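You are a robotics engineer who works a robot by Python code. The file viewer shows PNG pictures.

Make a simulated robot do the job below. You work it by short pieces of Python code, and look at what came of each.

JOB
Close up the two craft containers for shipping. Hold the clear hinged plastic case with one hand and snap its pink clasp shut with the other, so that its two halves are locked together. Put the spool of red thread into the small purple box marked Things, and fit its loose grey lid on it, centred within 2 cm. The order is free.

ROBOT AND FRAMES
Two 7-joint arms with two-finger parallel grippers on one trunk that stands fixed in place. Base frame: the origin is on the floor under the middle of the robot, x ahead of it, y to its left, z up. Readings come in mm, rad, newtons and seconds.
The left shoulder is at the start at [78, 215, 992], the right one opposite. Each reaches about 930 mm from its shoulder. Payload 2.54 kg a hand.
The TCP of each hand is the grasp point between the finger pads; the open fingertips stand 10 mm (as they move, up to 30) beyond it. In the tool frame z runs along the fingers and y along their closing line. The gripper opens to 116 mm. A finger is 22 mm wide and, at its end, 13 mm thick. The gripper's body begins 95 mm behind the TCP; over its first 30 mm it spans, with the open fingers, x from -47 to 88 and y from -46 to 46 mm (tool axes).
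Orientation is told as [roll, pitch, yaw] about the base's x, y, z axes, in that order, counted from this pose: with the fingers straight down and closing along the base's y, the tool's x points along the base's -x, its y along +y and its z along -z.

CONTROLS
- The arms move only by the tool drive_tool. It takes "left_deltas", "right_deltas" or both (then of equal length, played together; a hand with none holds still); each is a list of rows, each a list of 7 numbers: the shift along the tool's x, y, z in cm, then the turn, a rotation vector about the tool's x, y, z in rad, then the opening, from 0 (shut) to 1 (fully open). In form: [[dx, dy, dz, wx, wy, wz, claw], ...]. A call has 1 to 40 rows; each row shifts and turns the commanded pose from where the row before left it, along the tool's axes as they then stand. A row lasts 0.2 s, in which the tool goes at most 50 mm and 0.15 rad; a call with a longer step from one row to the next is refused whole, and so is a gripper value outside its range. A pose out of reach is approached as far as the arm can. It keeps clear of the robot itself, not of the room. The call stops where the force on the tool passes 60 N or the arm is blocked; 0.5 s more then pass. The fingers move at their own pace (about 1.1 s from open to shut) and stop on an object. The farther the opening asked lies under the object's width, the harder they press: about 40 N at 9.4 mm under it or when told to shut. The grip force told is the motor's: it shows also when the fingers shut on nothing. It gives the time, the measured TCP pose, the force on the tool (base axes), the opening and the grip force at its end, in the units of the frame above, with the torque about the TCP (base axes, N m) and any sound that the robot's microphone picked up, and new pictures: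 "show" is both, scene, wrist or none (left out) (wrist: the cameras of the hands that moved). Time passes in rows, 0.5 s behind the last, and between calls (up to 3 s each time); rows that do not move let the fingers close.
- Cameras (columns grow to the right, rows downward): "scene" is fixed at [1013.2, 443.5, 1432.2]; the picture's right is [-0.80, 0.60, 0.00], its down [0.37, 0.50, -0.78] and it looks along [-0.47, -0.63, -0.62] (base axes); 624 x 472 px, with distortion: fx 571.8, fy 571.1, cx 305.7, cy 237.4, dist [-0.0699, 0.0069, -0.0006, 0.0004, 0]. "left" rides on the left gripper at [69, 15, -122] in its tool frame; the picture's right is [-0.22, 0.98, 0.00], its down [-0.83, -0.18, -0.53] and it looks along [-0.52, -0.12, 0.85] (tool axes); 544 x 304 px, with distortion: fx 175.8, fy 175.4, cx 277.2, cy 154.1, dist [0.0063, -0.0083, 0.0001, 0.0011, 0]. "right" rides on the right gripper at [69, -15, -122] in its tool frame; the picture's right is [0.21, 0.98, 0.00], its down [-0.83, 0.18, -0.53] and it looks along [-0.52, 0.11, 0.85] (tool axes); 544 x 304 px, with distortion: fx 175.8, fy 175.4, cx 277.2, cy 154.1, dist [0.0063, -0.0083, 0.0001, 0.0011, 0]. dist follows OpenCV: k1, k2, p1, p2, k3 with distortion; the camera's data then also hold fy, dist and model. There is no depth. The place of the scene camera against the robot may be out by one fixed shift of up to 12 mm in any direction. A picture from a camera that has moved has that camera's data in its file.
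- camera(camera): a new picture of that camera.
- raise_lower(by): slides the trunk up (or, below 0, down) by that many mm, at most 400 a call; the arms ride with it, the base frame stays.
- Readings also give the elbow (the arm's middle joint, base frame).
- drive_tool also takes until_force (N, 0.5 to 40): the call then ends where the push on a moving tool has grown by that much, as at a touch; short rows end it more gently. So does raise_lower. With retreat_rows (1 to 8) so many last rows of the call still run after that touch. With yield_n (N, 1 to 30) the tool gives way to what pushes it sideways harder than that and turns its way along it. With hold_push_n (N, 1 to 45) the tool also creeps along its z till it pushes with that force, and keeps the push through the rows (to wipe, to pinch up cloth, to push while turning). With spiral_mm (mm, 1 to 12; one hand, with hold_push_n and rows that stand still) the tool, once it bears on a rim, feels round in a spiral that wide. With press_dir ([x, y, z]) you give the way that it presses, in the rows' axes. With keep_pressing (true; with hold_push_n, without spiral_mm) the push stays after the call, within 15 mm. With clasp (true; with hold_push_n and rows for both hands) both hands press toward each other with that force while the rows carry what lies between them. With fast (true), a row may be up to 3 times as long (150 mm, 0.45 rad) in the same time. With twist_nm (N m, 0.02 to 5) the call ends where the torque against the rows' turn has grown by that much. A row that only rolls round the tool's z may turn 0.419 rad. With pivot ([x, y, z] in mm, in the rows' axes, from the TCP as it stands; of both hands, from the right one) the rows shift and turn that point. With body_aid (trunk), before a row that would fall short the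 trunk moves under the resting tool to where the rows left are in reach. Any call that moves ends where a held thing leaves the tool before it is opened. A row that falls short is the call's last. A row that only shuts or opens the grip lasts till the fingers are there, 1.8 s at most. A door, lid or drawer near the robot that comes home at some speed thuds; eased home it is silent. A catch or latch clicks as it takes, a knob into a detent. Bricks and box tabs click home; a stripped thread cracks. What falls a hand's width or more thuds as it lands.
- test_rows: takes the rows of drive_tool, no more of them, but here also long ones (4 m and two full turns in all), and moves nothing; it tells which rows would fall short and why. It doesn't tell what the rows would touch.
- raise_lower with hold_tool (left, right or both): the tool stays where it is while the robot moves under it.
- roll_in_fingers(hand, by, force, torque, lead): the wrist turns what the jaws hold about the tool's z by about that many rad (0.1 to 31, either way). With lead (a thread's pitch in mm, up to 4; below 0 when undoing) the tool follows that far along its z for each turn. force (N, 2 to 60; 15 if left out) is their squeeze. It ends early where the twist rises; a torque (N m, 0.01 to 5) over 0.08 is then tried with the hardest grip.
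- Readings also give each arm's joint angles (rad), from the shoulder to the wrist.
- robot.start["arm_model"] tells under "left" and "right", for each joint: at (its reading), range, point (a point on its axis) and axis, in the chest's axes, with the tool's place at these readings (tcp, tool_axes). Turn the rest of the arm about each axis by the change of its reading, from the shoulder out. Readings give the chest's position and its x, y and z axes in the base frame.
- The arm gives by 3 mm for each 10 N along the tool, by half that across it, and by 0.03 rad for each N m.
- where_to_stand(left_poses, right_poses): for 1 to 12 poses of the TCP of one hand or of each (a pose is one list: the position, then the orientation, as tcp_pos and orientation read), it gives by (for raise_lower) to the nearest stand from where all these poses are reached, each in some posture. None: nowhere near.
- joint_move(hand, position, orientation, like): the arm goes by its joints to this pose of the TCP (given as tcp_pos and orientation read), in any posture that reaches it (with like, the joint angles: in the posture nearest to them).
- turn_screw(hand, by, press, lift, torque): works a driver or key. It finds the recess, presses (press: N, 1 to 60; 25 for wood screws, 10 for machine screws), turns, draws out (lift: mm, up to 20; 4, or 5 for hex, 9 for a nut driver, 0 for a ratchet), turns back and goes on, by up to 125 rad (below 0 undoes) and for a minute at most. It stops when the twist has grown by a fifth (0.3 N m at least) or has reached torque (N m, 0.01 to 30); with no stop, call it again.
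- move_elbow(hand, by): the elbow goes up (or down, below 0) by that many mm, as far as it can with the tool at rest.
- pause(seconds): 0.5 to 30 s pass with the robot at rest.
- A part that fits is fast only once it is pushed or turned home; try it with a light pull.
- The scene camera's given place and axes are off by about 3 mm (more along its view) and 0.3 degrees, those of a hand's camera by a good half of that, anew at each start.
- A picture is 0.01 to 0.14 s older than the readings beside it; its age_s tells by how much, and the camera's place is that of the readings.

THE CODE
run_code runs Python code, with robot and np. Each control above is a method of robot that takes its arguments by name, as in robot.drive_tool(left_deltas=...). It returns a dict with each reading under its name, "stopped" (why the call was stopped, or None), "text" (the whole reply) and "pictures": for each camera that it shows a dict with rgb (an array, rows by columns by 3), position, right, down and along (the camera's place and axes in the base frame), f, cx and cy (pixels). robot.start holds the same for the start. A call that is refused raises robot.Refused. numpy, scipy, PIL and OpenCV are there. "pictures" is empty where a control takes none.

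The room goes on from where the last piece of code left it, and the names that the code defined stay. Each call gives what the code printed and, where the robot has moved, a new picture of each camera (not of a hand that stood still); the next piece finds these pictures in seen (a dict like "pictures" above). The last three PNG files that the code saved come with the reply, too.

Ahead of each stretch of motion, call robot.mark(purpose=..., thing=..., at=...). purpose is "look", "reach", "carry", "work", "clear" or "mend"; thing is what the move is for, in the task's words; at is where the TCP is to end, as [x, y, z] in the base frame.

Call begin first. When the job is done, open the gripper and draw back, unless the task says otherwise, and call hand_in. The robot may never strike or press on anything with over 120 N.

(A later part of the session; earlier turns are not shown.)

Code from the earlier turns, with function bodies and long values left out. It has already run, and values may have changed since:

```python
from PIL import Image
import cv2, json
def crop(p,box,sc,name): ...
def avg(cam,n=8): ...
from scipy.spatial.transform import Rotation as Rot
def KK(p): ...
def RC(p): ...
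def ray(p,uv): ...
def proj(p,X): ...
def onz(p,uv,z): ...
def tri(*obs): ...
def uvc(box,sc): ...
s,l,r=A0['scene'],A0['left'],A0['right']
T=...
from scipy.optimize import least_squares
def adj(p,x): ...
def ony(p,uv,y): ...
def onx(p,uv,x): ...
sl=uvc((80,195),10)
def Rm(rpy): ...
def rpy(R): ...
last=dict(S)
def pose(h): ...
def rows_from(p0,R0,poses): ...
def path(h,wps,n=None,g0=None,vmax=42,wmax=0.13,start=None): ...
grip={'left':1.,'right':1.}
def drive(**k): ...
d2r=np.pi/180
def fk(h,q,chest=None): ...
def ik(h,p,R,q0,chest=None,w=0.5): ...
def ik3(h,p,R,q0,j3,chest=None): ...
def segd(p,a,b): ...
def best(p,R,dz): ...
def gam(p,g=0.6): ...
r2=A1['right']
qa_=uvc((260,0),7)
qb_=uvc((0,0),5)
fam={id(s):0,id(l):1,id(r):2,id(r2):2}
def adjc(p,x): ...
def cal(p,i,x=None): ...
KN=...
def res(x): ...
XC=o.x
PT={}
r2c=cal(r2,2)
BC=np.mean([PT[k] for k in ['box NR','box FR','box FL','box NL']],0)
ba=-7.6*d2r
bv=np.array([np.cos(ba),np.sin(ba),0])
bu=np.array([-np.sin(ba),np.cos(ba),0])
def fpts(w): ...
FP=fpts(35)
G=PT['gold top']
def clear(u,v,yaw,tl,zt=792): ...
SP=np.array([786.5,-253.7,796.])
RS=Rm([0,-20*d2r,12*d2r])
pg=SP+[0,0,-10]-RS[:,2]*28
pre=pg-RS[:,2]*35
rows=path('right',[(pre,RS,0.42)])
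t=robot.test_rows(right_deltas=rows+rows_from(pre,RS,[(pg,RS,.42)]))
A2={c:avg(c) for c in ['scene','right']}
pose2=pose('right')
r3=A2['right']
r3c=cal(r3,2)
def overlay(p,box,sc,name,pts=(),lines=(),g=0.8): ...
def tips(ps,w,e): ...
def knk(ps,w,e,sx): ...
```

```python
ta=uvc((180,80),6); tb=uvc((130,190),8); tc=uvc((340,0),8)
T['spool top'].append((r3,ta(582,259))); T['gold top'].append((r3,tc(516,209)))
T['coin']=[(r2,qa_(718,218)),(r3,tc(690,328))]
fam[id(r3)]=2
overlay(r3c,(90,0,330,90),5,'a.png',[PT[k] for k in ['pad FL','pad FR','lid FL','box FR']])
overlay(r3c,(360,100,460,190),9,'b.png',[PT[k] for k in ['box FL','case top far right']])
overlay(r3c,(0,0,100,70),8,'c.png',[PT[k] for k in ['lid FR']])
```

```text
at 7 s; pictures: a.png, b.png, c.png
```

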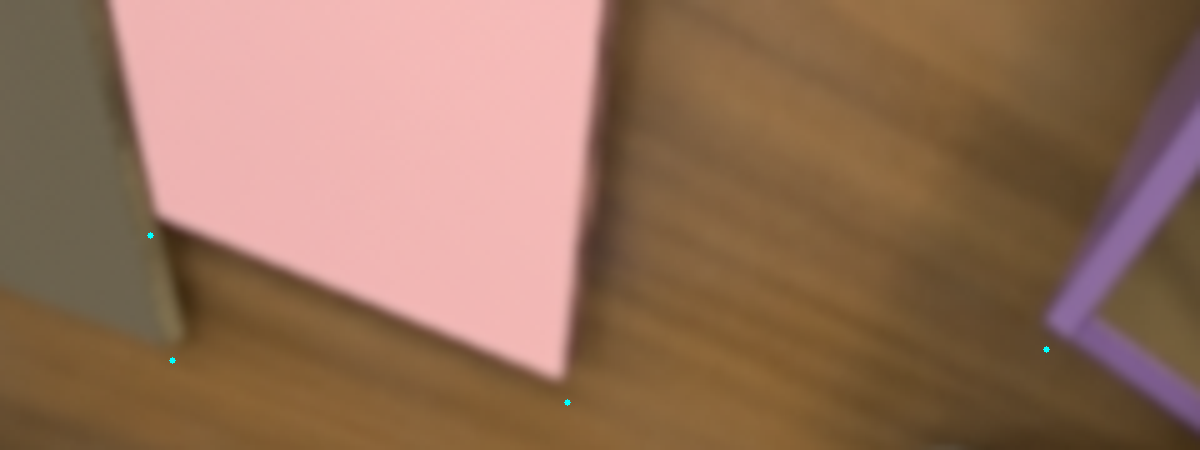

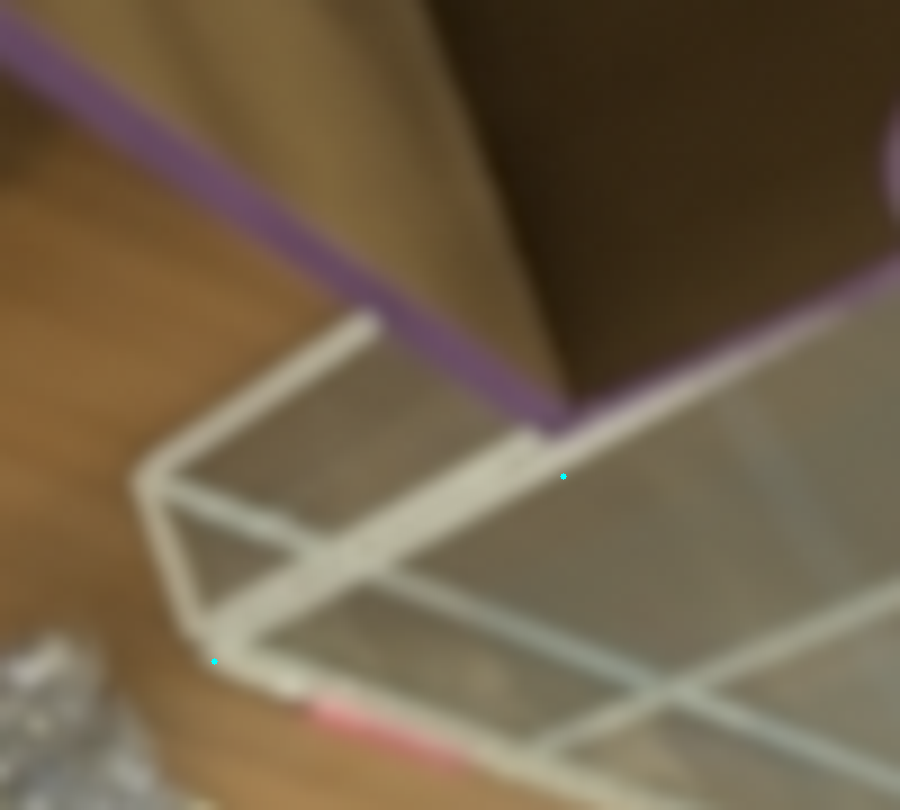

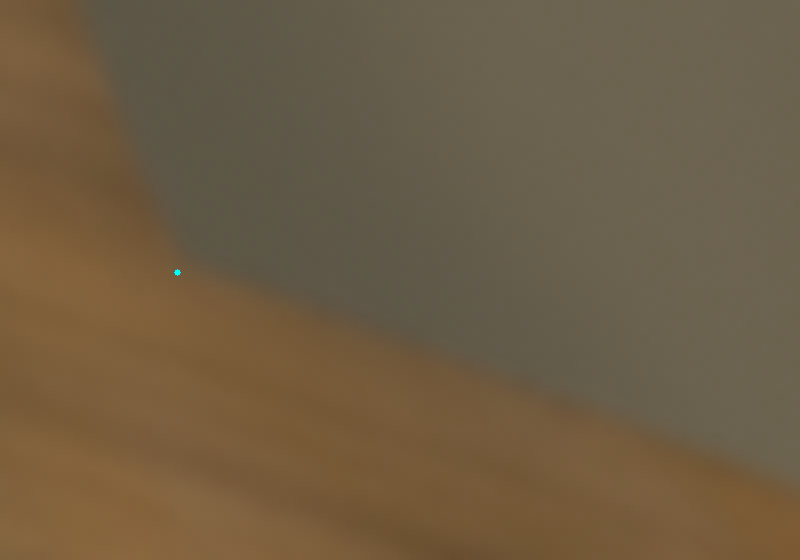

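```python
ua=uvc((90,0),5); ub=uvc((360,100),9); uc=uvc((0,0),8)
for k,uv in [('pad FR',ua(157,216)),('pad FL',ua(565,382)),('lid FL',ua(168,346)),('box FR',ua(1042,322)),('box FL',ub(555,442)),('case top far right',ub(212,642)),('lid FR',uc(186,260))]: T[k].append((r3,uv))
T['lid FL'][2]=(r2,qb_(942,430))
pics=[s,l,r,r2,r3]
KN2=[(1,116.2,*k) for k in KN[:4]]+[(2,116.2,*k) for k in KN[4:8]]+[(3,116.2,*k) for k in KN[8:]]
KN2+=[(4,48.2,pose2,-1,0,tb(143,200)),(4,48.2,pose2,-1,2,tb(118,412)),(4,48.2,pose2,1,0,tb(382,352)),(4,48.2,pose2,1,2,tb(348,572))]
def bundle():
    global XC,PT,CAM
    n=len(pics)
    def tcp_of(p): return np.array(p['position'])+140*np.array(p['along'])
    def pert(i,x,X):
        e=x[22+6*i:28+6*i]; c=tcp_of(pics[i]); return c+Rot.from_rotvec(e[3:]).apply(X-c)+e[:3]
    def cams(x):
        C={}
        for i,p in enumerate(pics):
            q=cal(p,fam[id(p)],x)
            if i>0:
                e=x[22+6*i:28+6*i]; q=adj(q,np.r_[pert(i,x,q['position'])-q['position'],e[3:]])
            C[id(p)]=q
        return C
    def res(x):
        C=cams(x); out=[]; P={}
        for k,v in T.items():
            obs=[(C[id(p)],uv) for p,uv in v]; rs=[ray(*a) for a in obs]; X,_=tri(*obs)
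            sg=[0.3+np.linalg.norm(X-o)/p['f']*0.3 for (o,d),(p,uv) in zip(rs,obs)]
            Ms=[(np.eye(3)-np.outer(d,d)) for o,d in rs]
            X=np.linalg.solve(sum(M/g**2 for M,g in zip(Ms,sg)),sum(M@o/g**2 for M,g,(o,d) in zip(Ms,sg,rs))); P[k]=X
            for M,g,(o,d) in zip(Ms,sg,rs): out+=list(M@(X-o)/g)
        for grp in ['pad ','box ','lid F','case top']:
            z=np.array([P[k][2] for k in P if k.startswith(grp)]); out+=list((z-z.mean())/1.0)
        for i,w,(p,R),sg,j,uv in KN2:
            X=pert(i,x,p+R@np.array([-x[21],sg*(w/2+x[18]),(x[19] if w>100 else x[20])+24.5*j])); o,d=ray(C[id(s)],uv); out+=list(((X-o)-d*((X-o)@d))/0.8)
        out+=list(x[0:3]/7)+list(x[3:6]/0.005)+list(x[6:9]/1.5)+list(x[9:12]/0.003)+list(x[12:15]/1.5)+list(x[15:18]/0.003)+[(x[21]-14.5)/.7,(x[20]+51)/1.5,(x[19]+69.5)/1.5]
        out+=list((x[22:].reshape(-1,6)/[.5,.5,.5,.003,.003,.003]).ravel())
        res.P=P;res.C=C
        return np.array(out)
    o=least_squares(res,np.r_[np.zeros(18),13,-69,-51,14.5,np.zeros(6*n)],loss='soft_l1',x_scale=[1,1,1,.001,.001,.001]*3+[1]*4+[1,1,1,.001,.001,.001]*n,max_nfev=15)
    res(o.x); XC=o.x; PT=res.P; CAM=res.C
    m=[1,1,1,1000,1000,1000]; print(o.cost,'\n',XC[:18].reshape(3,6)*m,XC[18:22],'\n',XC[22:].reshape(-1,6)*m)
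    for k in PT: print(k,PT[k])
bundle()
```

```text
34.68502266929251 
 [[ 8.83  1.2  -4.79  1.33  1.35  5.32]
 [ 0.   -0.42 -0.13  1.51  0.86 -2.06]
 [-0.49  0.27 -0.44 -0.54  0.75 -0.9 ]] [ 13.61 -69.84 -48.62  14.43] 
 [[ 0.    0.    0.    0.    0.   -0.  ]
 [ 0.14 -0.33 -0.03 -0.5   1.82  1.3 ]
 [-0.43  0.44  0.29  0.5  -3.11 -0.72]
 [-0.09 -0.31 -1.56 -1.52  1.43  2.44]
 [ 0.37  0.19  0.28  0.43  0.2   0.05]]
case top near right [658.24 -79.83 787.  ]
case top far right [804.05 -78.61 786.75]
case top near left [657.27 157.46 787.59]
case bot near left [657.37 158.02 751.65]
case bot near right [657.85 -79.12 752.31]
div2 near [659.08  81.14 787.48]
spool top [ 785.14 -255.16  793.52]
gold top [ 669.31 -216.77  798.21]
box NR [ 618.86 -257.74  825.34]
box FR [ 708.54 -271.11  825.34]
box FL [ 726.32 -134.9   825.33]
box NL [ 635.91 -123.13  825.56]
pad NR [ 712.91 -421.63  759.72]
pad FR [ 790.07 -421.05  760.33]
pad FL [ 789.71 -343.01  760.7 ]
pad NL [ 713.06 -343.74  759.45]
lid NR [ 683.42 -516.87  760.15]
lid NL [ 682.43 -423.03  762.06]
lid FL [ 821.29 -426.1   758.29]
clasp tip R [623.98  23.11 797.26]
clasp tip L [624.38  54.9  797.92]
tab R [640.15 -17.72 789.39]
lid FR [ 821.67 -521.4   757.13]
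coin [ 670.75 -167.38  757.26]
at 7 s; pictures: none, as the robot has not moved
```

```python
SP=np.array([785.2,-255.0,793.8])
pg=SP+[0,0,-10]-RS[:,2]*29+np.array([np.cos(12*d2r),np.sin(12*d2r),0])*3
def brief(o,hs):
    print('t',o['time'],'stopped',o['stopped'])
    for ln in o['text'].split('\n'):
        if any(ln.startswith(a) for a in ['chest','trunk','time']): continue
        if (ln.startswith('left') or ln.startswith('right')) and not any(ln.startswith(h) for h in hs): continue
        print(' ',ln)
def drive(both=False,**k):
    o=robot.drive_tool(**k); last.update({a:b for a,b in o.items() if a!='pictures'}); hs=[]
    for h in ['left','right']:
        if k.get(h+'_deltas'): grip[h]=k[h+'_deltas'][-1][6]; hs.append(h)
    brief(o,['left','right'] if both else hs); return o
rows=path('right',[(pg,RS,0.42)],n=4)+[[0,0,0,0,0,0,0.205]]
robot.mark(purpose='reach',thing='spool of red thread',at=pg.tolist())
o=drive(right_deltas=rows)
```

```text
t 9.3 stopped None
  right_tcp_pos: [779.3, -255.7, 810.8]
  right_orientation: [-0.003, -0.357, 0.21]
  right_wrist_force: [-0.2, 0.4, 0.0]
  right_moment: [-0.03, 0.0, -0.02]
  right_grip_width: 27.7
  right_grasp_force: 12.8
  right_joint angles: [1.698, 0.579, -1.709, 0.998, 1.62, -1.223, 0.216]
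  right_elbow: [381.8, -389.9, 1027.9]
  right joints allow a turn about the tool's z of: [2.793, -3.142]
at 9 s; pictures: scene, right
```

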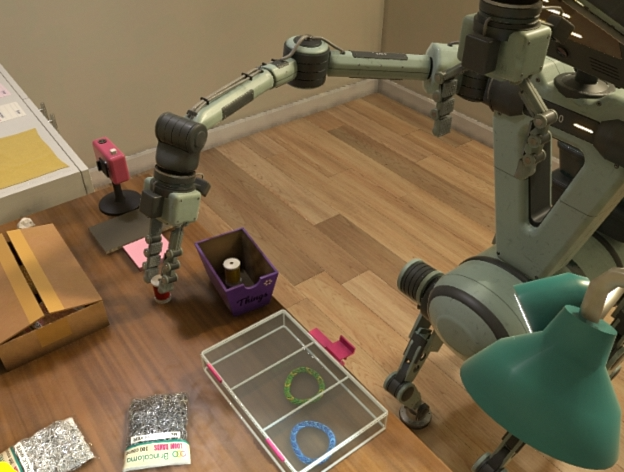

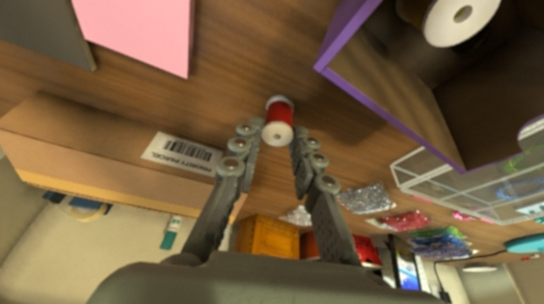

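```python
A3={c:avg(c,5) for c in ['scene','right']}; pose3=pose('right')
BC=np.mean([PT[k] for k in ['box NR','box FR','box FL','box NL']],0); G=PT['gold top']; print(BC)
sp_t=pose3[1].T@(SP-pose3[0]); print('spool top in tool',sp_t)
RP=Rm([0,-20*d2r,26*d2r])
tipc=BC+26*bu+8*bv
pp=np.r_[(tipc-RP[:,2]*29)[:2],pose3[0][2]+6.0]
print('place',pp,'spool',pp+RP@sp_t,'coin',PT['coin'])
rows=path('right',[(np.array([768,-248,885.]),Rm([0,-20*d2r,14*d2r]),.205),(np.array([725,-217,912.]),Rm([0,-20*d2r,20*d2r]),.205),(pp+[4,-3,88],RP,.205),(pp+[0,0,50],RP,.205)],vmax=30)
print(robot.test_rows(right_deltas=rows)['text'])
robot.mark(purpose='carry',thing='spool of red thread',at=pp.tolist())
o=drive(right_deltas=rows)
A4={c:avg(c,5) for c in ['scene','right']}; pose4=pose('right')
rim=[PT[k] for k in ['box NR','box FR','box FL','box NL']]
overlay(cal(A4['right'],2),(120,0,440,200),4,'a.png',[G,pose4[0]+pose4[1]@sp_t],[rim])
overlay(cal(A4['scene'],0),(180,190,300,320),7,'b.png',[G,pose4[0]+pose4[1]@sp_t],[rim])
```

```text
[ 672.41 -196.72  825.39]
spool top in tool [ 0.4  -0.49 18.  ]
place [ 674.86 -176.36  816.8 ] spool [ 680.27 -174.26  799.75] coin [ 670.75 -167.38  757.26]
every row is in reach
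t 11.9 stopped None
  right_tcp_pos: [675.3, -177.4, 865.7]
  right_orientation: [0.004, -0.344, 0.452]
  right_wrist_force: [0.0, -1.0, -0.3]
  right_moment: [-0.03, -0.01, -0.02]
  right_grip_width: 27.7
  right_grasp_force: 12.4
  right_joint angles: [1.826, 0.721, -1.686, 1.485, 1.655, -1.314, 0.316]
  right_elbow: [345.6, -433.1, 1061.8]
  right joints allow a turn about the tool's z of: [2.618, -3.316]
at 12 s; pictures: scene, right, a.png, b.png
```

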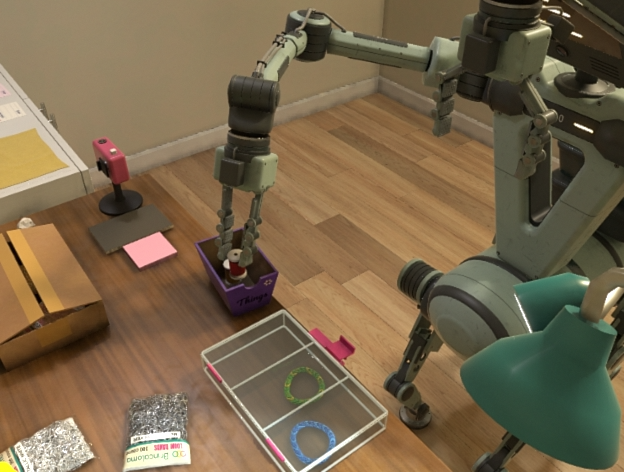

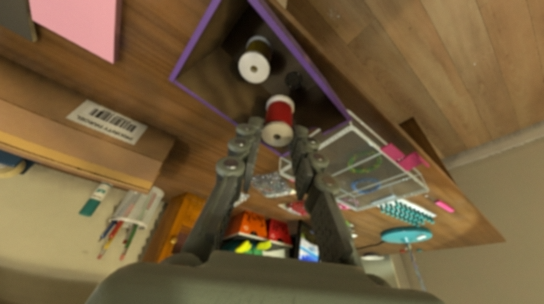

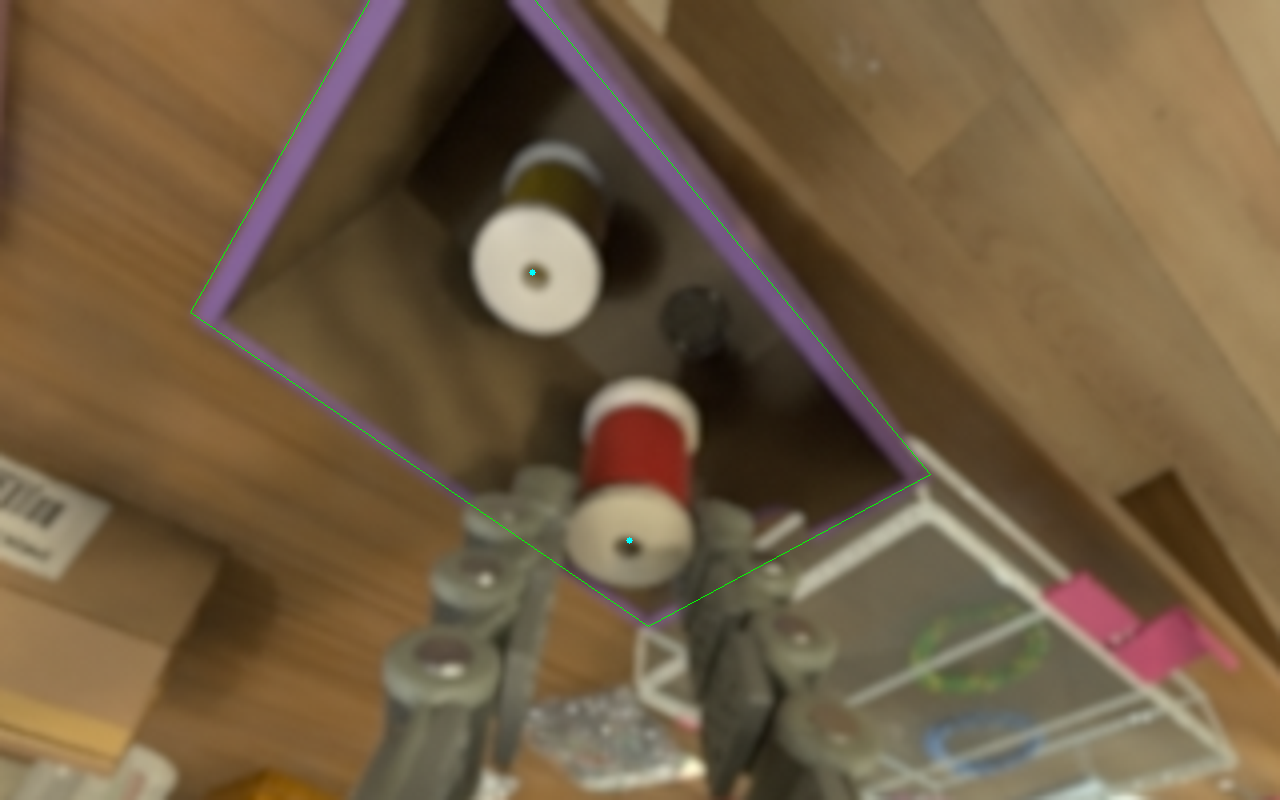

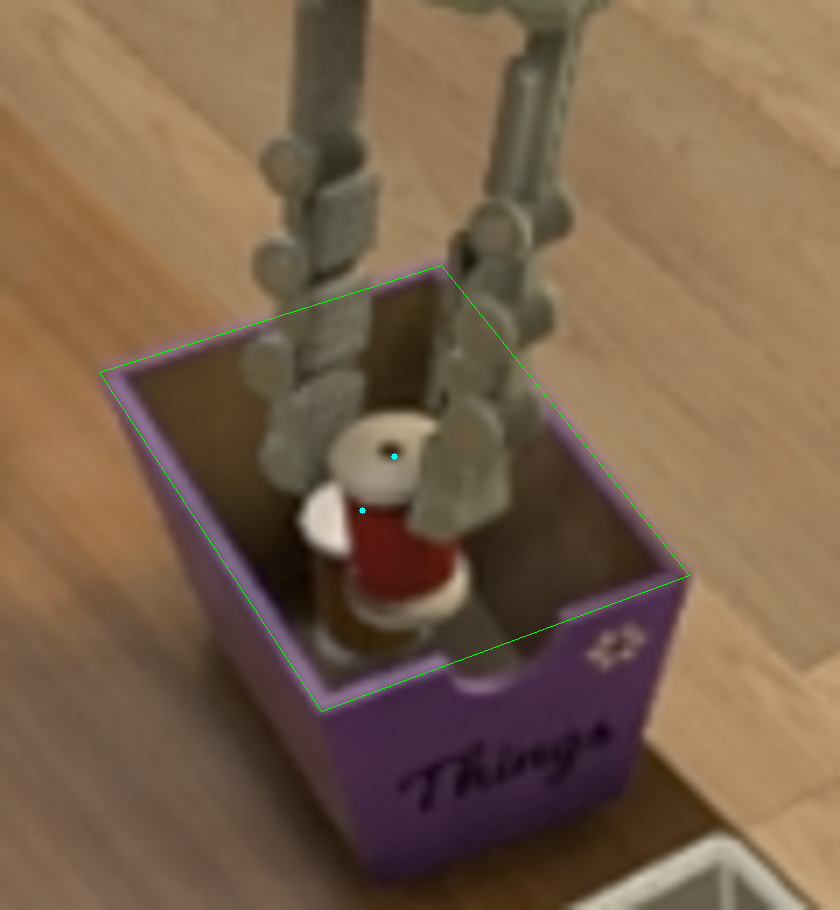

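```python
pt=pp+[-2,1.5,-2.5]
rows=path('right',[(pt+[0,0,25],RP,.205),(pt,RP,.205)],n=12)
robot.mark(purpose='carry',thing='spool of red thread',at=pt.tolist())
o=drive(right_deltas=rows,until_force=3)
A5={c:avg(c,5) for c in ['scene','right']}; pose5=pose('right')
overlay(cal(A5['right'],2),(120,0,440,200),4,'a.png',[G,pose5[0]+pose5[1]@sp_t],[rim])
overlay(cal(A5['scene'],0),(180,190,300,320),7,'b.png',[G,pose5[0]+pose5[1]@sp_t],[rim])
```

```text
t 15.1 stopped stopped in row 12 (right hand): the force on the tool changed by as much as was asked; the commanded pose now lies on the row's line, as far along as the tool got
  right_tcp_pos: [672.6, -174.8, 817.9]
  right_orientation: [-0.002, -0.352, 0.457]
  right_wrist_force: [-0.1, 0.0, -0.4]
  right_moment: [-0.01, 0.03, 0.01]
  right_grip_width: 27.7
  right_grasp_force: 12.0
  right_joint angles: [1.763, 0.74, -1.723, 1.538, 1.592, -1.222, 0.354]
  right_elbow: [344.3, -435.8, 1042.6]
  right joints allow a turn about the tool's z of: [2.618, -3.316]
  stopped in row 12 (right hand): the force on the tool changed by as much as was asked; the commanded pose now lies on the row's line, as far along as the tool got
at 15 s; pictures: scene, right, a.png, b.png
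```

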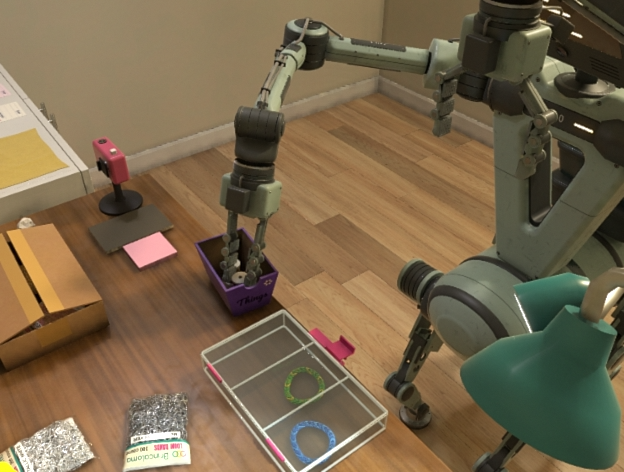

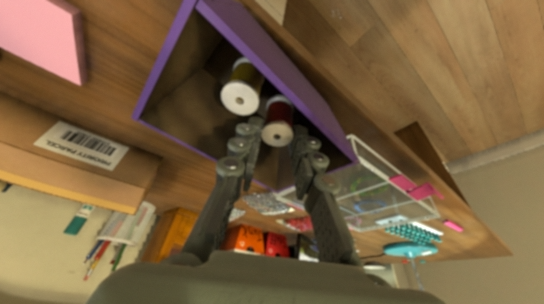

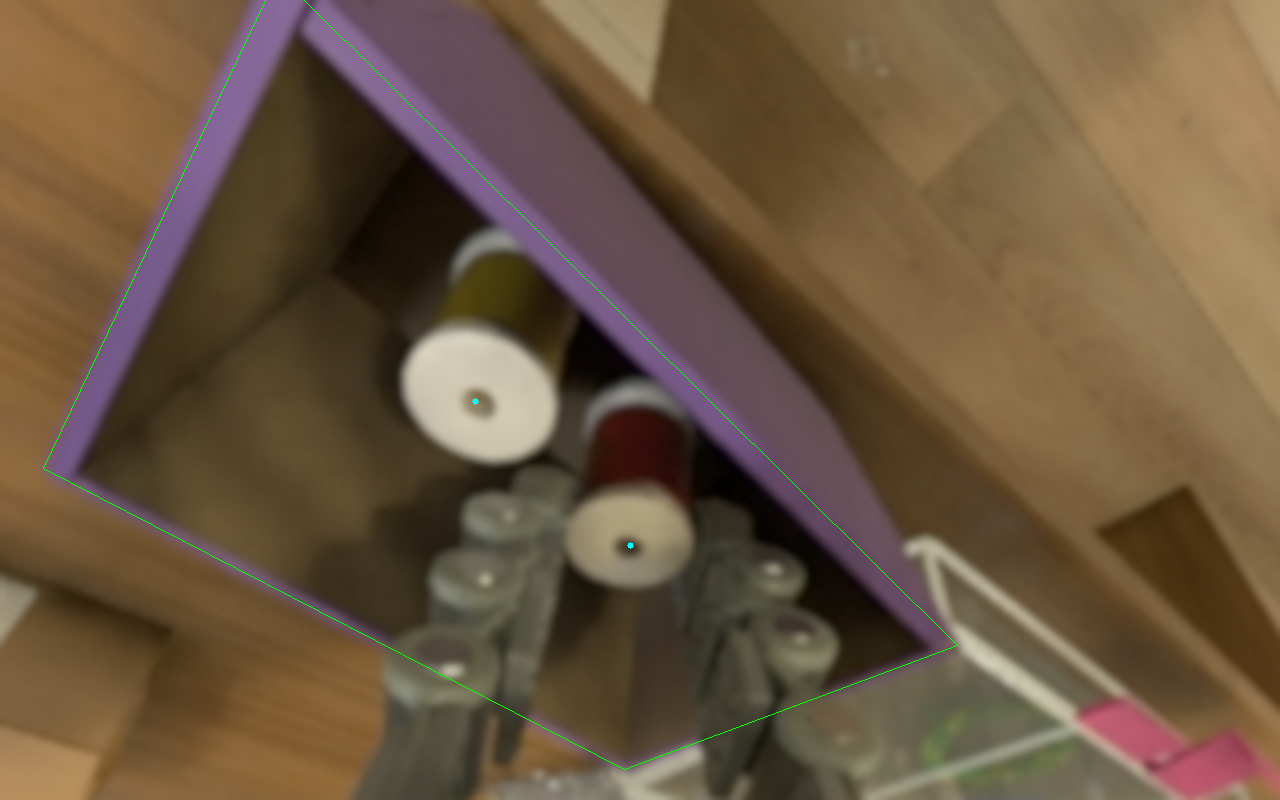

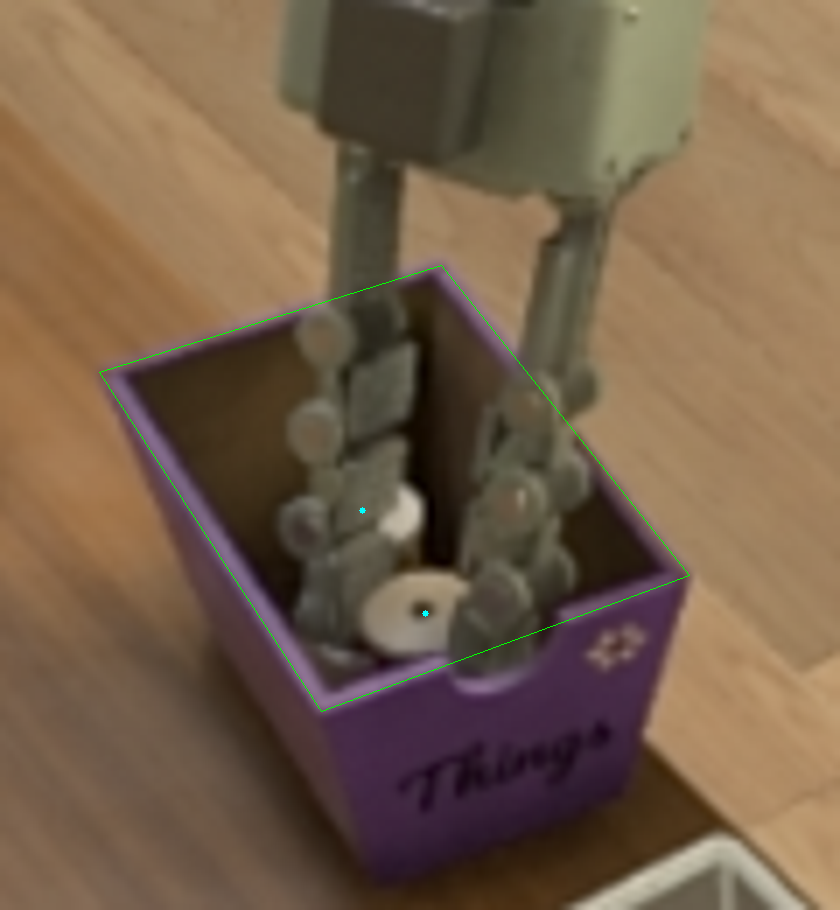

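```python
p,R=pose('right')
robot.mark(purpose='clear',thing='spool of red thread',at=(p+[-6,-5,65]).tolist())
RG=Rm([0,-8*d2r,0]); pgl=np.array([693,-472.5,772.]); prel=pgl-RG[:,2]*45
r1_=[[0,0,0,0,0,0,0.305]]+path('right',[(p+[-2,-1,25],R,.305),(p+[-6,-5,65],R,.305)],g0=.305,n=4)
r2_=path('right',[(np.array([664,-250,903.]),Rm([0,-16*d2r,17*d2r]),.5),(np.array([668,-400,885.]),Rm([0,-10*d2r,4*d2r]),.9),(pgl-RG[:,2]*75+[-4,5,0],RG,.9),(prel,RG,.9)],g0=.305,start=(p+[-6,-5,65],R))
t=robot.test_rows(right_deltas=r1_+r2_+rows_from(prel,RG,[(pgl+[3,0,-5],RG,.9)]))['text']; print(t)
if 'short' not in t:
    o=drive(right_deltas=r1_,show='both')
    crop(gam(o['pictures']['right'],.7),(150,0,400,180),4,'a.png')
    robot.mark(purpose='reach',thing='grey lid',at=pgl.tolist())
    if not o['stopped']:
        o=drive(right_deltas=path('right',[(np.array([664,-250,903.]),Rm([0,-16*d2r,17*d2r]),.5),(np.array([668,-400,885.]),Rm([0,-10*d2r,4*d2r]),.9),(pgl-RG[:,2]*75+[-4,5,0],RG,.9),(prel,RG,.9)]))
```

```text
every row is in reach
t 17.0 stopped None
  right_tcp_pos: [667.5, -178.9, 880.7]
  right_orientation: [0.001, -0.352, 0.455]
  right_wrist_force: [-0.4, 0.2, -0.4]
  right_moment: [-0.02, 0.01, -0.04]
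  right_grip_width: 35.4
  right_grasp_force: 0.1
  right_joint angles: [1.84, 0.744, -1.658, 1.517, 1.649, -1.342, 0.328]
  right_elbow: [338.4, -436.6, 1062.0]
  right joints allow a turn about the tool's z of: [2.618, -3.316]
t 19.7 stopped None
  right_tcp_pos: [688.4, -474.0, 818.5]
  right_orientation: [0.0, -0.137, 0.006]
  right_wrist_force: [-1.0, -0.4, -0.5]
  right_moment: [0.0, -0.01, -0.02]
  right_grip_width: 103.4
  right_grasp_force: 0.0
  right_joint angles: [1.752, 0.866, -1.74, 0.918, 1.677, -1.482, 0.038]
  right_elbow: [317.3, -470.1, 1033.7]
  right joints allow a turn about the tool's z of: [2.967, -2.967]
at 20 s; pictures: scene, right, a.png
```

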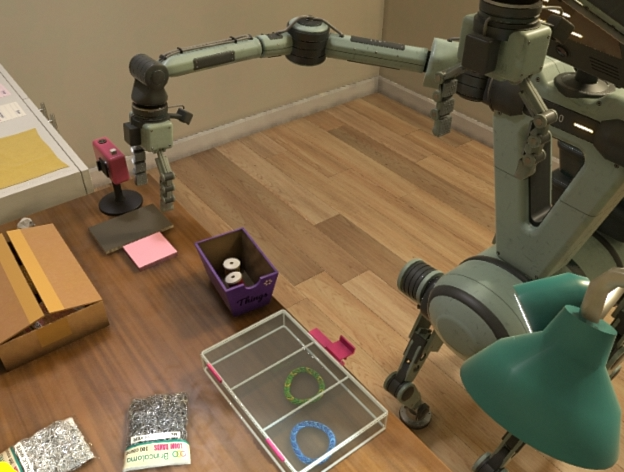

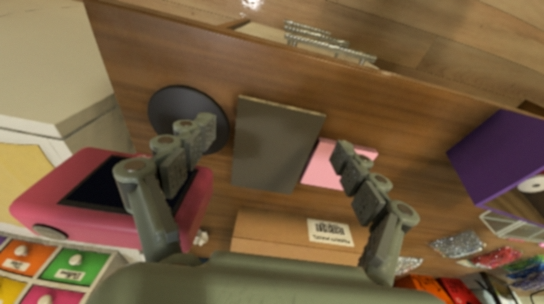

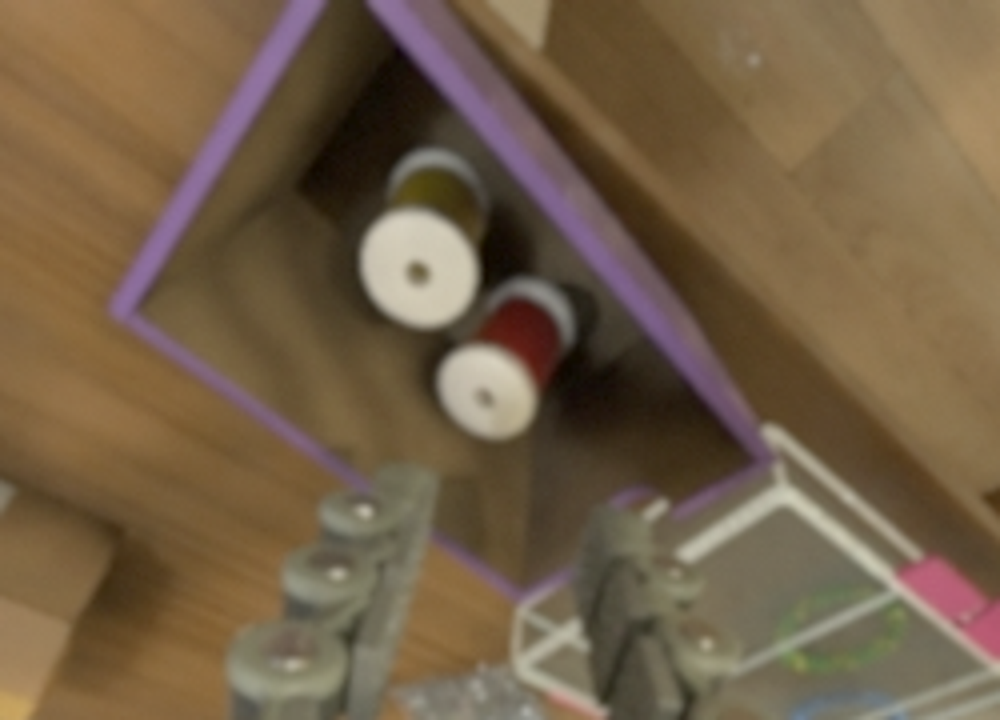

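```python
A6={c:avg(c) for c in ['scene','right']}; pose6=pose('right'); r6=A6['right']; r6c=cal(r6,2); s1=cal(s,0)
lidq=[onz(s1,sl(*q),758) for q in [(728,88),(935,298),(262,575),(86,338)]]; print(lidq)
padq=[PT[k] for k in ['pad NR','pad NL','pad FL','pad FR']]
overlay(r6c,(180,80,390,205),6,'a.png',lidq+padq,tips(pose6,103.4,16))
overlay(cal(A6['scene'],0),(80,130,190,275),7,'b.png',knk(pose6,103.4,16,-1),tips(pose6,103.4,16))
overlay(cal(A6['scene'],0),(185,220,290,325),8,'c.png',[G],[rim])
```

```text
[array([ 682.27, -520.54,  758.  ]), array([ 680.55, -427.81,  758.  ]), array([ 821.19, -426.04,  758.  ]), array([ 821.81, -518.3 ,  758.  ])]
at 20 s; pictures: a.png, b.png, c.png
```

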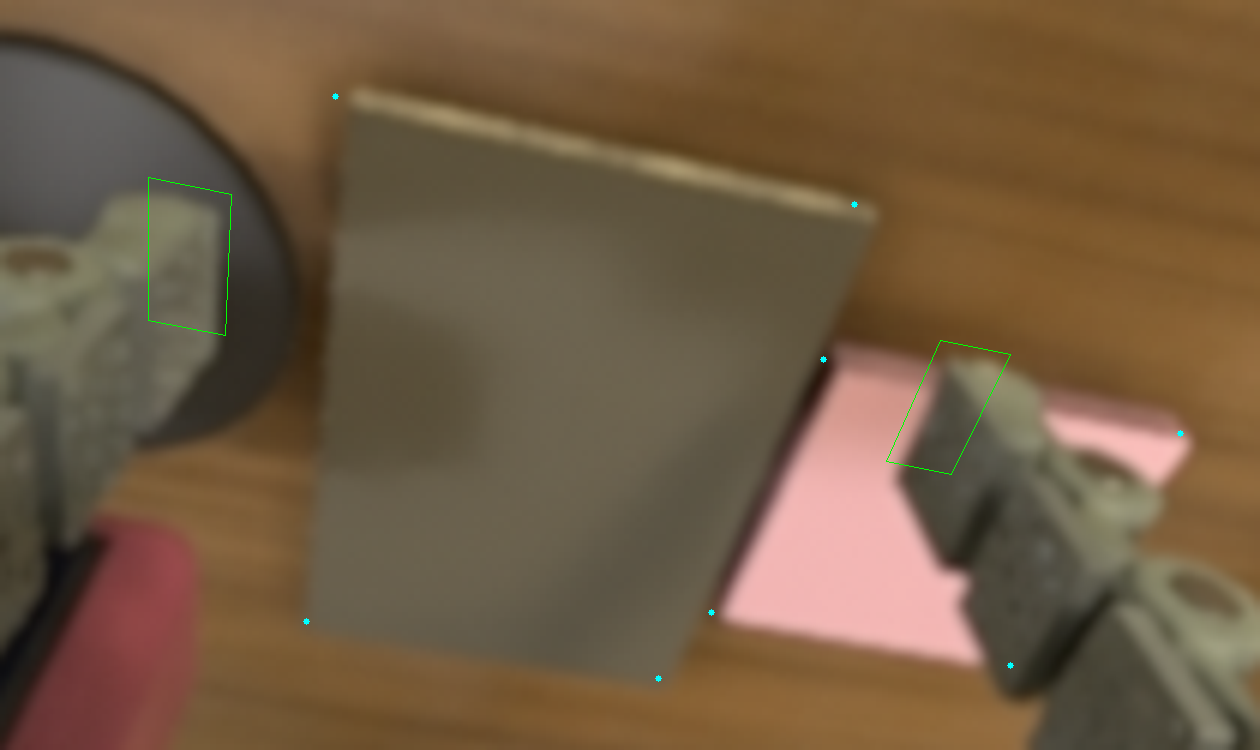

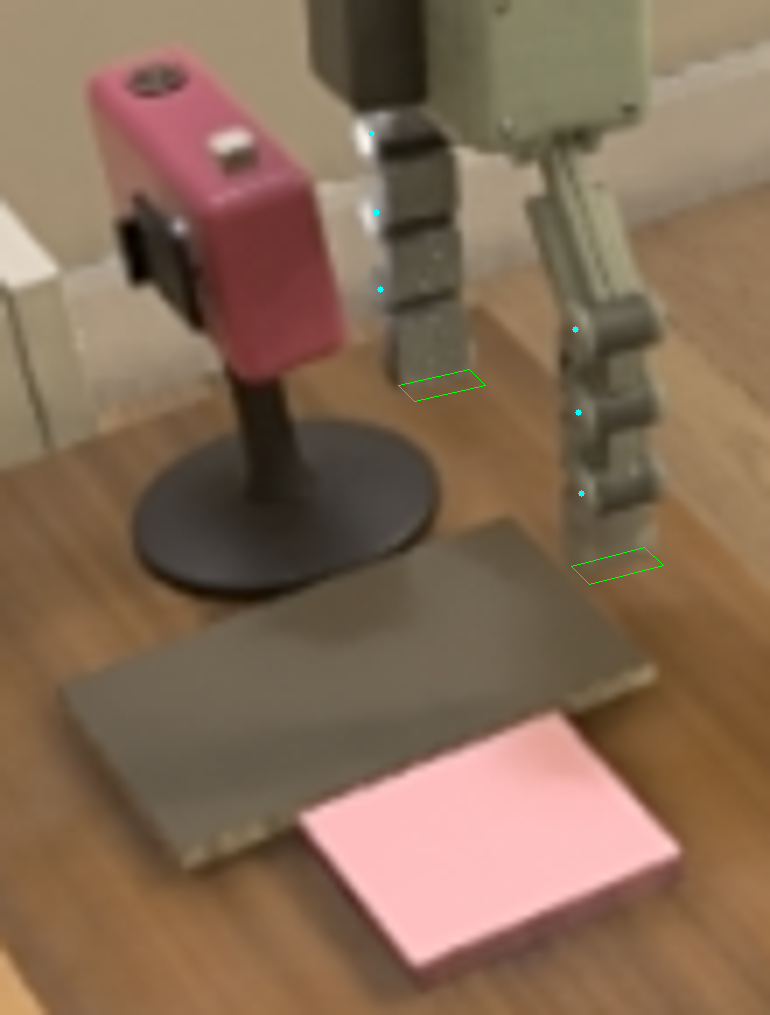

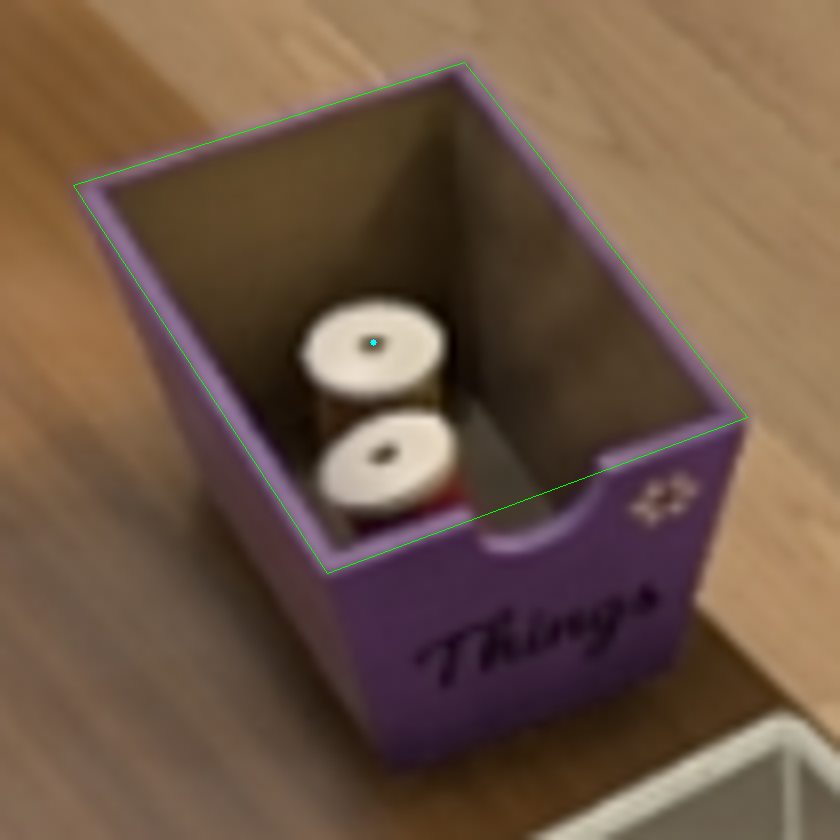

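```python
va=uvc((180,80),6)
T['lid NR']=[(s,sl(728,88)),(r6,va(352,105))]; T['lid NL']=[(s,sl(935,298)),(r6,va(880,222))]
T['lid FL'].append((r6,va(668,686))); T['lid FR'].append((r6,va(308,630)))
T['pad NR'].append((r6,va(840,368))); T['pad NL'].append((r6,va(1196,440))); T['pad FR'].append((r6,va(720,620)))
fam[id(r6)]=2; pics.append(r6); bundle()
r6c=CAM[id(r6)]; s1=CAM[id(s)]
print('base',[onz(r6c,va(*q),752) for q in [(20,32),(120,60),(210,125),(275,220),(298,300),(275,385),(200,440)]])
print('lid edge bottom',onx(r6c,va(354,87),PT['lid NR'][0]),onx(r6c,va(876,205),PT['lid NL'][0]))
print('pad bottom',onx(r6c,va(838,338),PT['pad NR'][0]),onx(r6c,va(1176,410),PT['pad NL'][0]))
```

```text
37.29382060218501 
 [[ 8.1   0.9  -4.21  1.42  2.18  5.75]
 [ 0.06 -0.1  -0.09  0.88  1.29 -1.9 ]
 [-0.33  0.89  0.22 -0.89  1.92 -1.27]] [ 13.5  -70.   -48.82  14.39] 
 [[-0.    0.    0.   -0.   -0.   -0.  ]
 [ 0.26 -0.5  -0.03 -0.28  1.4   1.4 ]
 [-0.42  0.43  0.27  0.22 -4.48 -0.31]
 [-0.14 -0.08 -1.27 -0.56  1.19  3.42]
 [ 0.33  0.61  0.89  0.26 -0.25  0.98]
 [-0.04 -0.4  -0.19 -0.59  0.97 -1.28]]
case top near right [658.57 -79.35 788.23]
case top far right [804.03 -78.04 788.11]
case top near left [657.72 157.41 788.71]
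case bot near left [657.83 157.99 752.88]
case bot near right [658.19 -78.56 753.72]
div2 near [659.48  81.24 788.64]
spool top [ 785.18 -254.15  795.02]
gold top [ 669.79 -216.06  799.41]
box NR [ 619.19 -256.72  826.64]
box FR [ 708.89 -270.2   826.7 ]
box FL [ 726.53 -134.32  826.48]
box NL [ 636.3  -122.62  826.65]
pad NR [ 713.01 -419.    762.42]
pad FR [ 790.15 -418.99  762.38]
pad FL [ 789.73 -341.48  762.57]
pad NL [ 713.18 -341.96  761.73]
lid NR [ 682.67 -516.97  760.65]
lid NL [ 681.79 -423.36  761.85]
lid FL [ 821.01 -423.74  760.48]
clasp tip R [624.39  23.34 798.4 ]
clasp tip L [624.81  55.07 799.04]
tab R [640.52 -17.36 790.62]
lid FR [ 821.32 -517.18  760.47]
coin [ 671.29 -166.63  758.22]
base [array([ 686.75, -574.82,  752.  ]), array([ 687.76, -558.28,  752.  ]), array([ 696.14, -543.03,  752.  ]), array([ 712.63, -530.93,  752.  ]), array([ 729.75, -525.78,  752.  ]), array([ 752.68, -529.63,  752.  ]), array([ 772.53, -545.68,  752.  ])]
lid edge bottom [ 682.67 -518.06  753.14] [ 681.79 -422.86  755.2 ]
pad bottom [ 713.01 -417.32  751.41] [ 713.18 -341.72  751.69]
at 20 s; pictures: none, as the robot has not moved
```

```python
tipc=np.array([693.5,-470.3,753.]); pgl=tipc-RG[:,2]*18
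print(pgl)
robot.mark(purpose='reach',thing='grey lid',at=pgl.tolist())
rows=path('right',[(pgl+[-1,0,20],RG,.87),(pgl+[0,0,5],RG,.87)],n=7)
rows+=rows_from(pgl+[0,0,5],RG,[(pgl+[0,0,5-1.5*i],RG,.87) for i in range(1,7)])
o=drive(right_deltas=rows,until_force=3)
A7={c:avg(c,5) for c in ['scene','right']}; pose7=pose('right')
overlay(cal(A7['right'],2),(160,70,400,220),5,'a.png')
overlay(cal(A7['scene'],0),(80,150,190,275),7,'b.png')
```

```text
[ 690.99 -470.3   770.82]
t 23.4 stopped stopped in row 13 (right hand): the force on the tool changed by as much as was asked; the commanded pose now lies on the row's line, as far along as the tool got
  right_tcp_pos: [691.6, -470.5, 769.2]
  right_orientation: [-0.002, -0.14, 0.001]
  right_wrist_force: [-0.1, 0.4, 1.1]
  right_moment: [0.07, 0.02, 0.02]
  right_grip_width: 100.8
  right_grasp_force: 0.3
  right_joint angles: [1.686, 0.871, -1.775, 0.942, 1.689, -1.382, 0.061]
  right_elbow: [316.6, -471.5, 1012.6]
  right joints allow a turn about the tool's z of: [2.967, -2.967]
  stopped in row 13 (right hand): the force on the tool changed by as much as was asked; the commanded pose now lies on the row's line, as far along as the tool got
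at 23 s; pictures: scene, right, a.png, b.png
```

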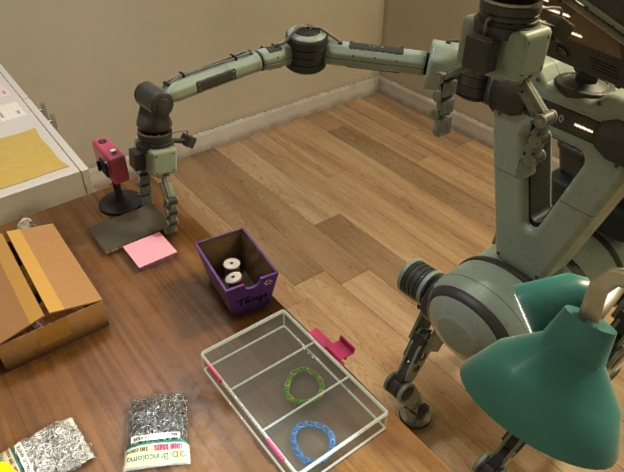

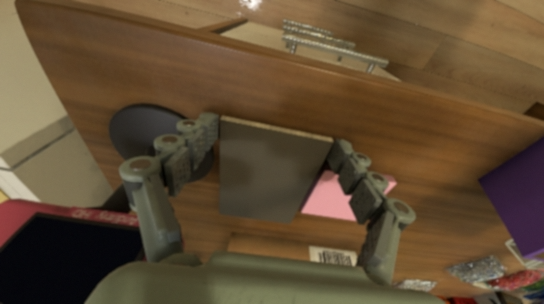

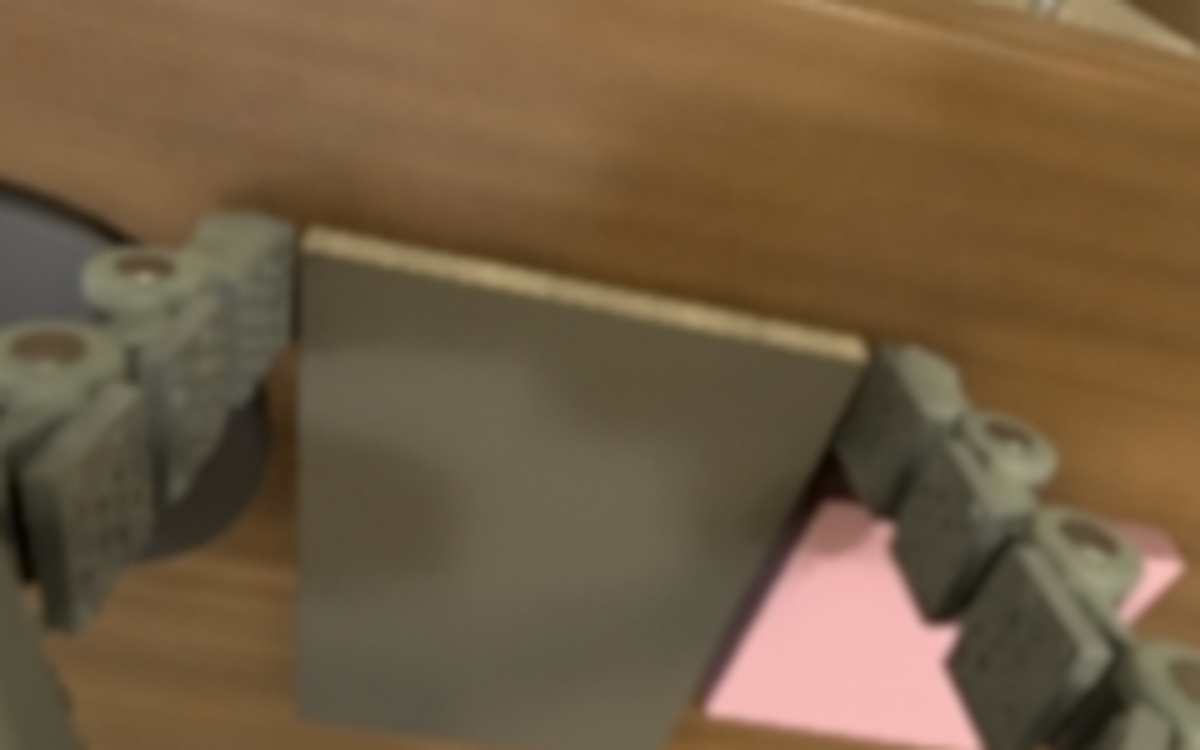

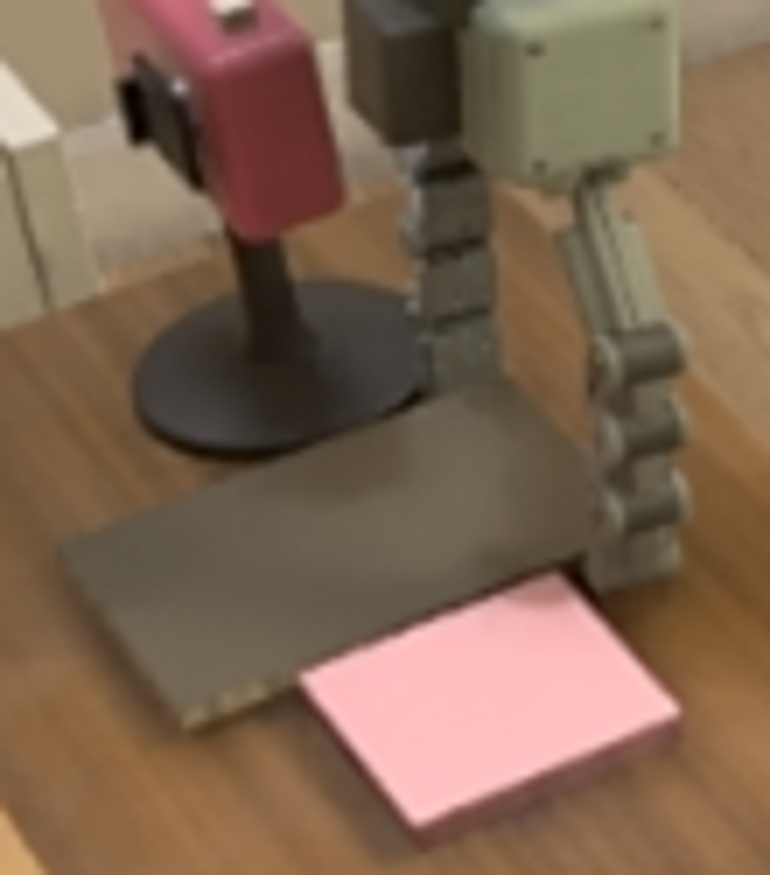

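```python
p,R=pose('right')
robot.mark(purpose='reach',thing='grey lid',at=(p+[1,0,3.8]).tolist())
rows=rows_from(p,R,[(p+[.5,0,2.2],R,.80),(p+[1,0,3.8],R,.76),(p+[1,0,3.8],R,.725),(p+[1,0,3.8],R,.725)])
o=drive(right_deltas=rows)
A8={c:avg(c,5) for c in ['scene','right']}; pose8=pose('right')
lidq=np.array([[682.2,-517,760.3],[682.2,-423.5,760.3],[821.2,-423.5,760.3],[821.2,-517,760.3]])
overlay(cal(A8['right'],2),(160,80,400,240),5,'a.png',lidq)
```

```text
t 24.6 stopped None
  right_tcp_pos: [689.7, -470.8, 772.1]
  right_orientation: [-0.006, -0.143, 0.0]
  right_wrist_force: [0.8, -0.8, 0.1]
  right_mean force: [-0.64, -0.17, 0.11]
  right_moment: [-0.03, 0.01, 0.03]
  right_grip_width: 94.1
  right_grasp_force: 37.7
  right_joint angles: [1.691, 0.874, -1.775, 0.948, 1.684, -1.384, 0.066]
  right_elbow: [316.7, -469.8, 1020.0]
  right joints allow a turn about the tool's z of: [2.967, -2.967]
at 25 s; pictures: scene, right, a.png
```

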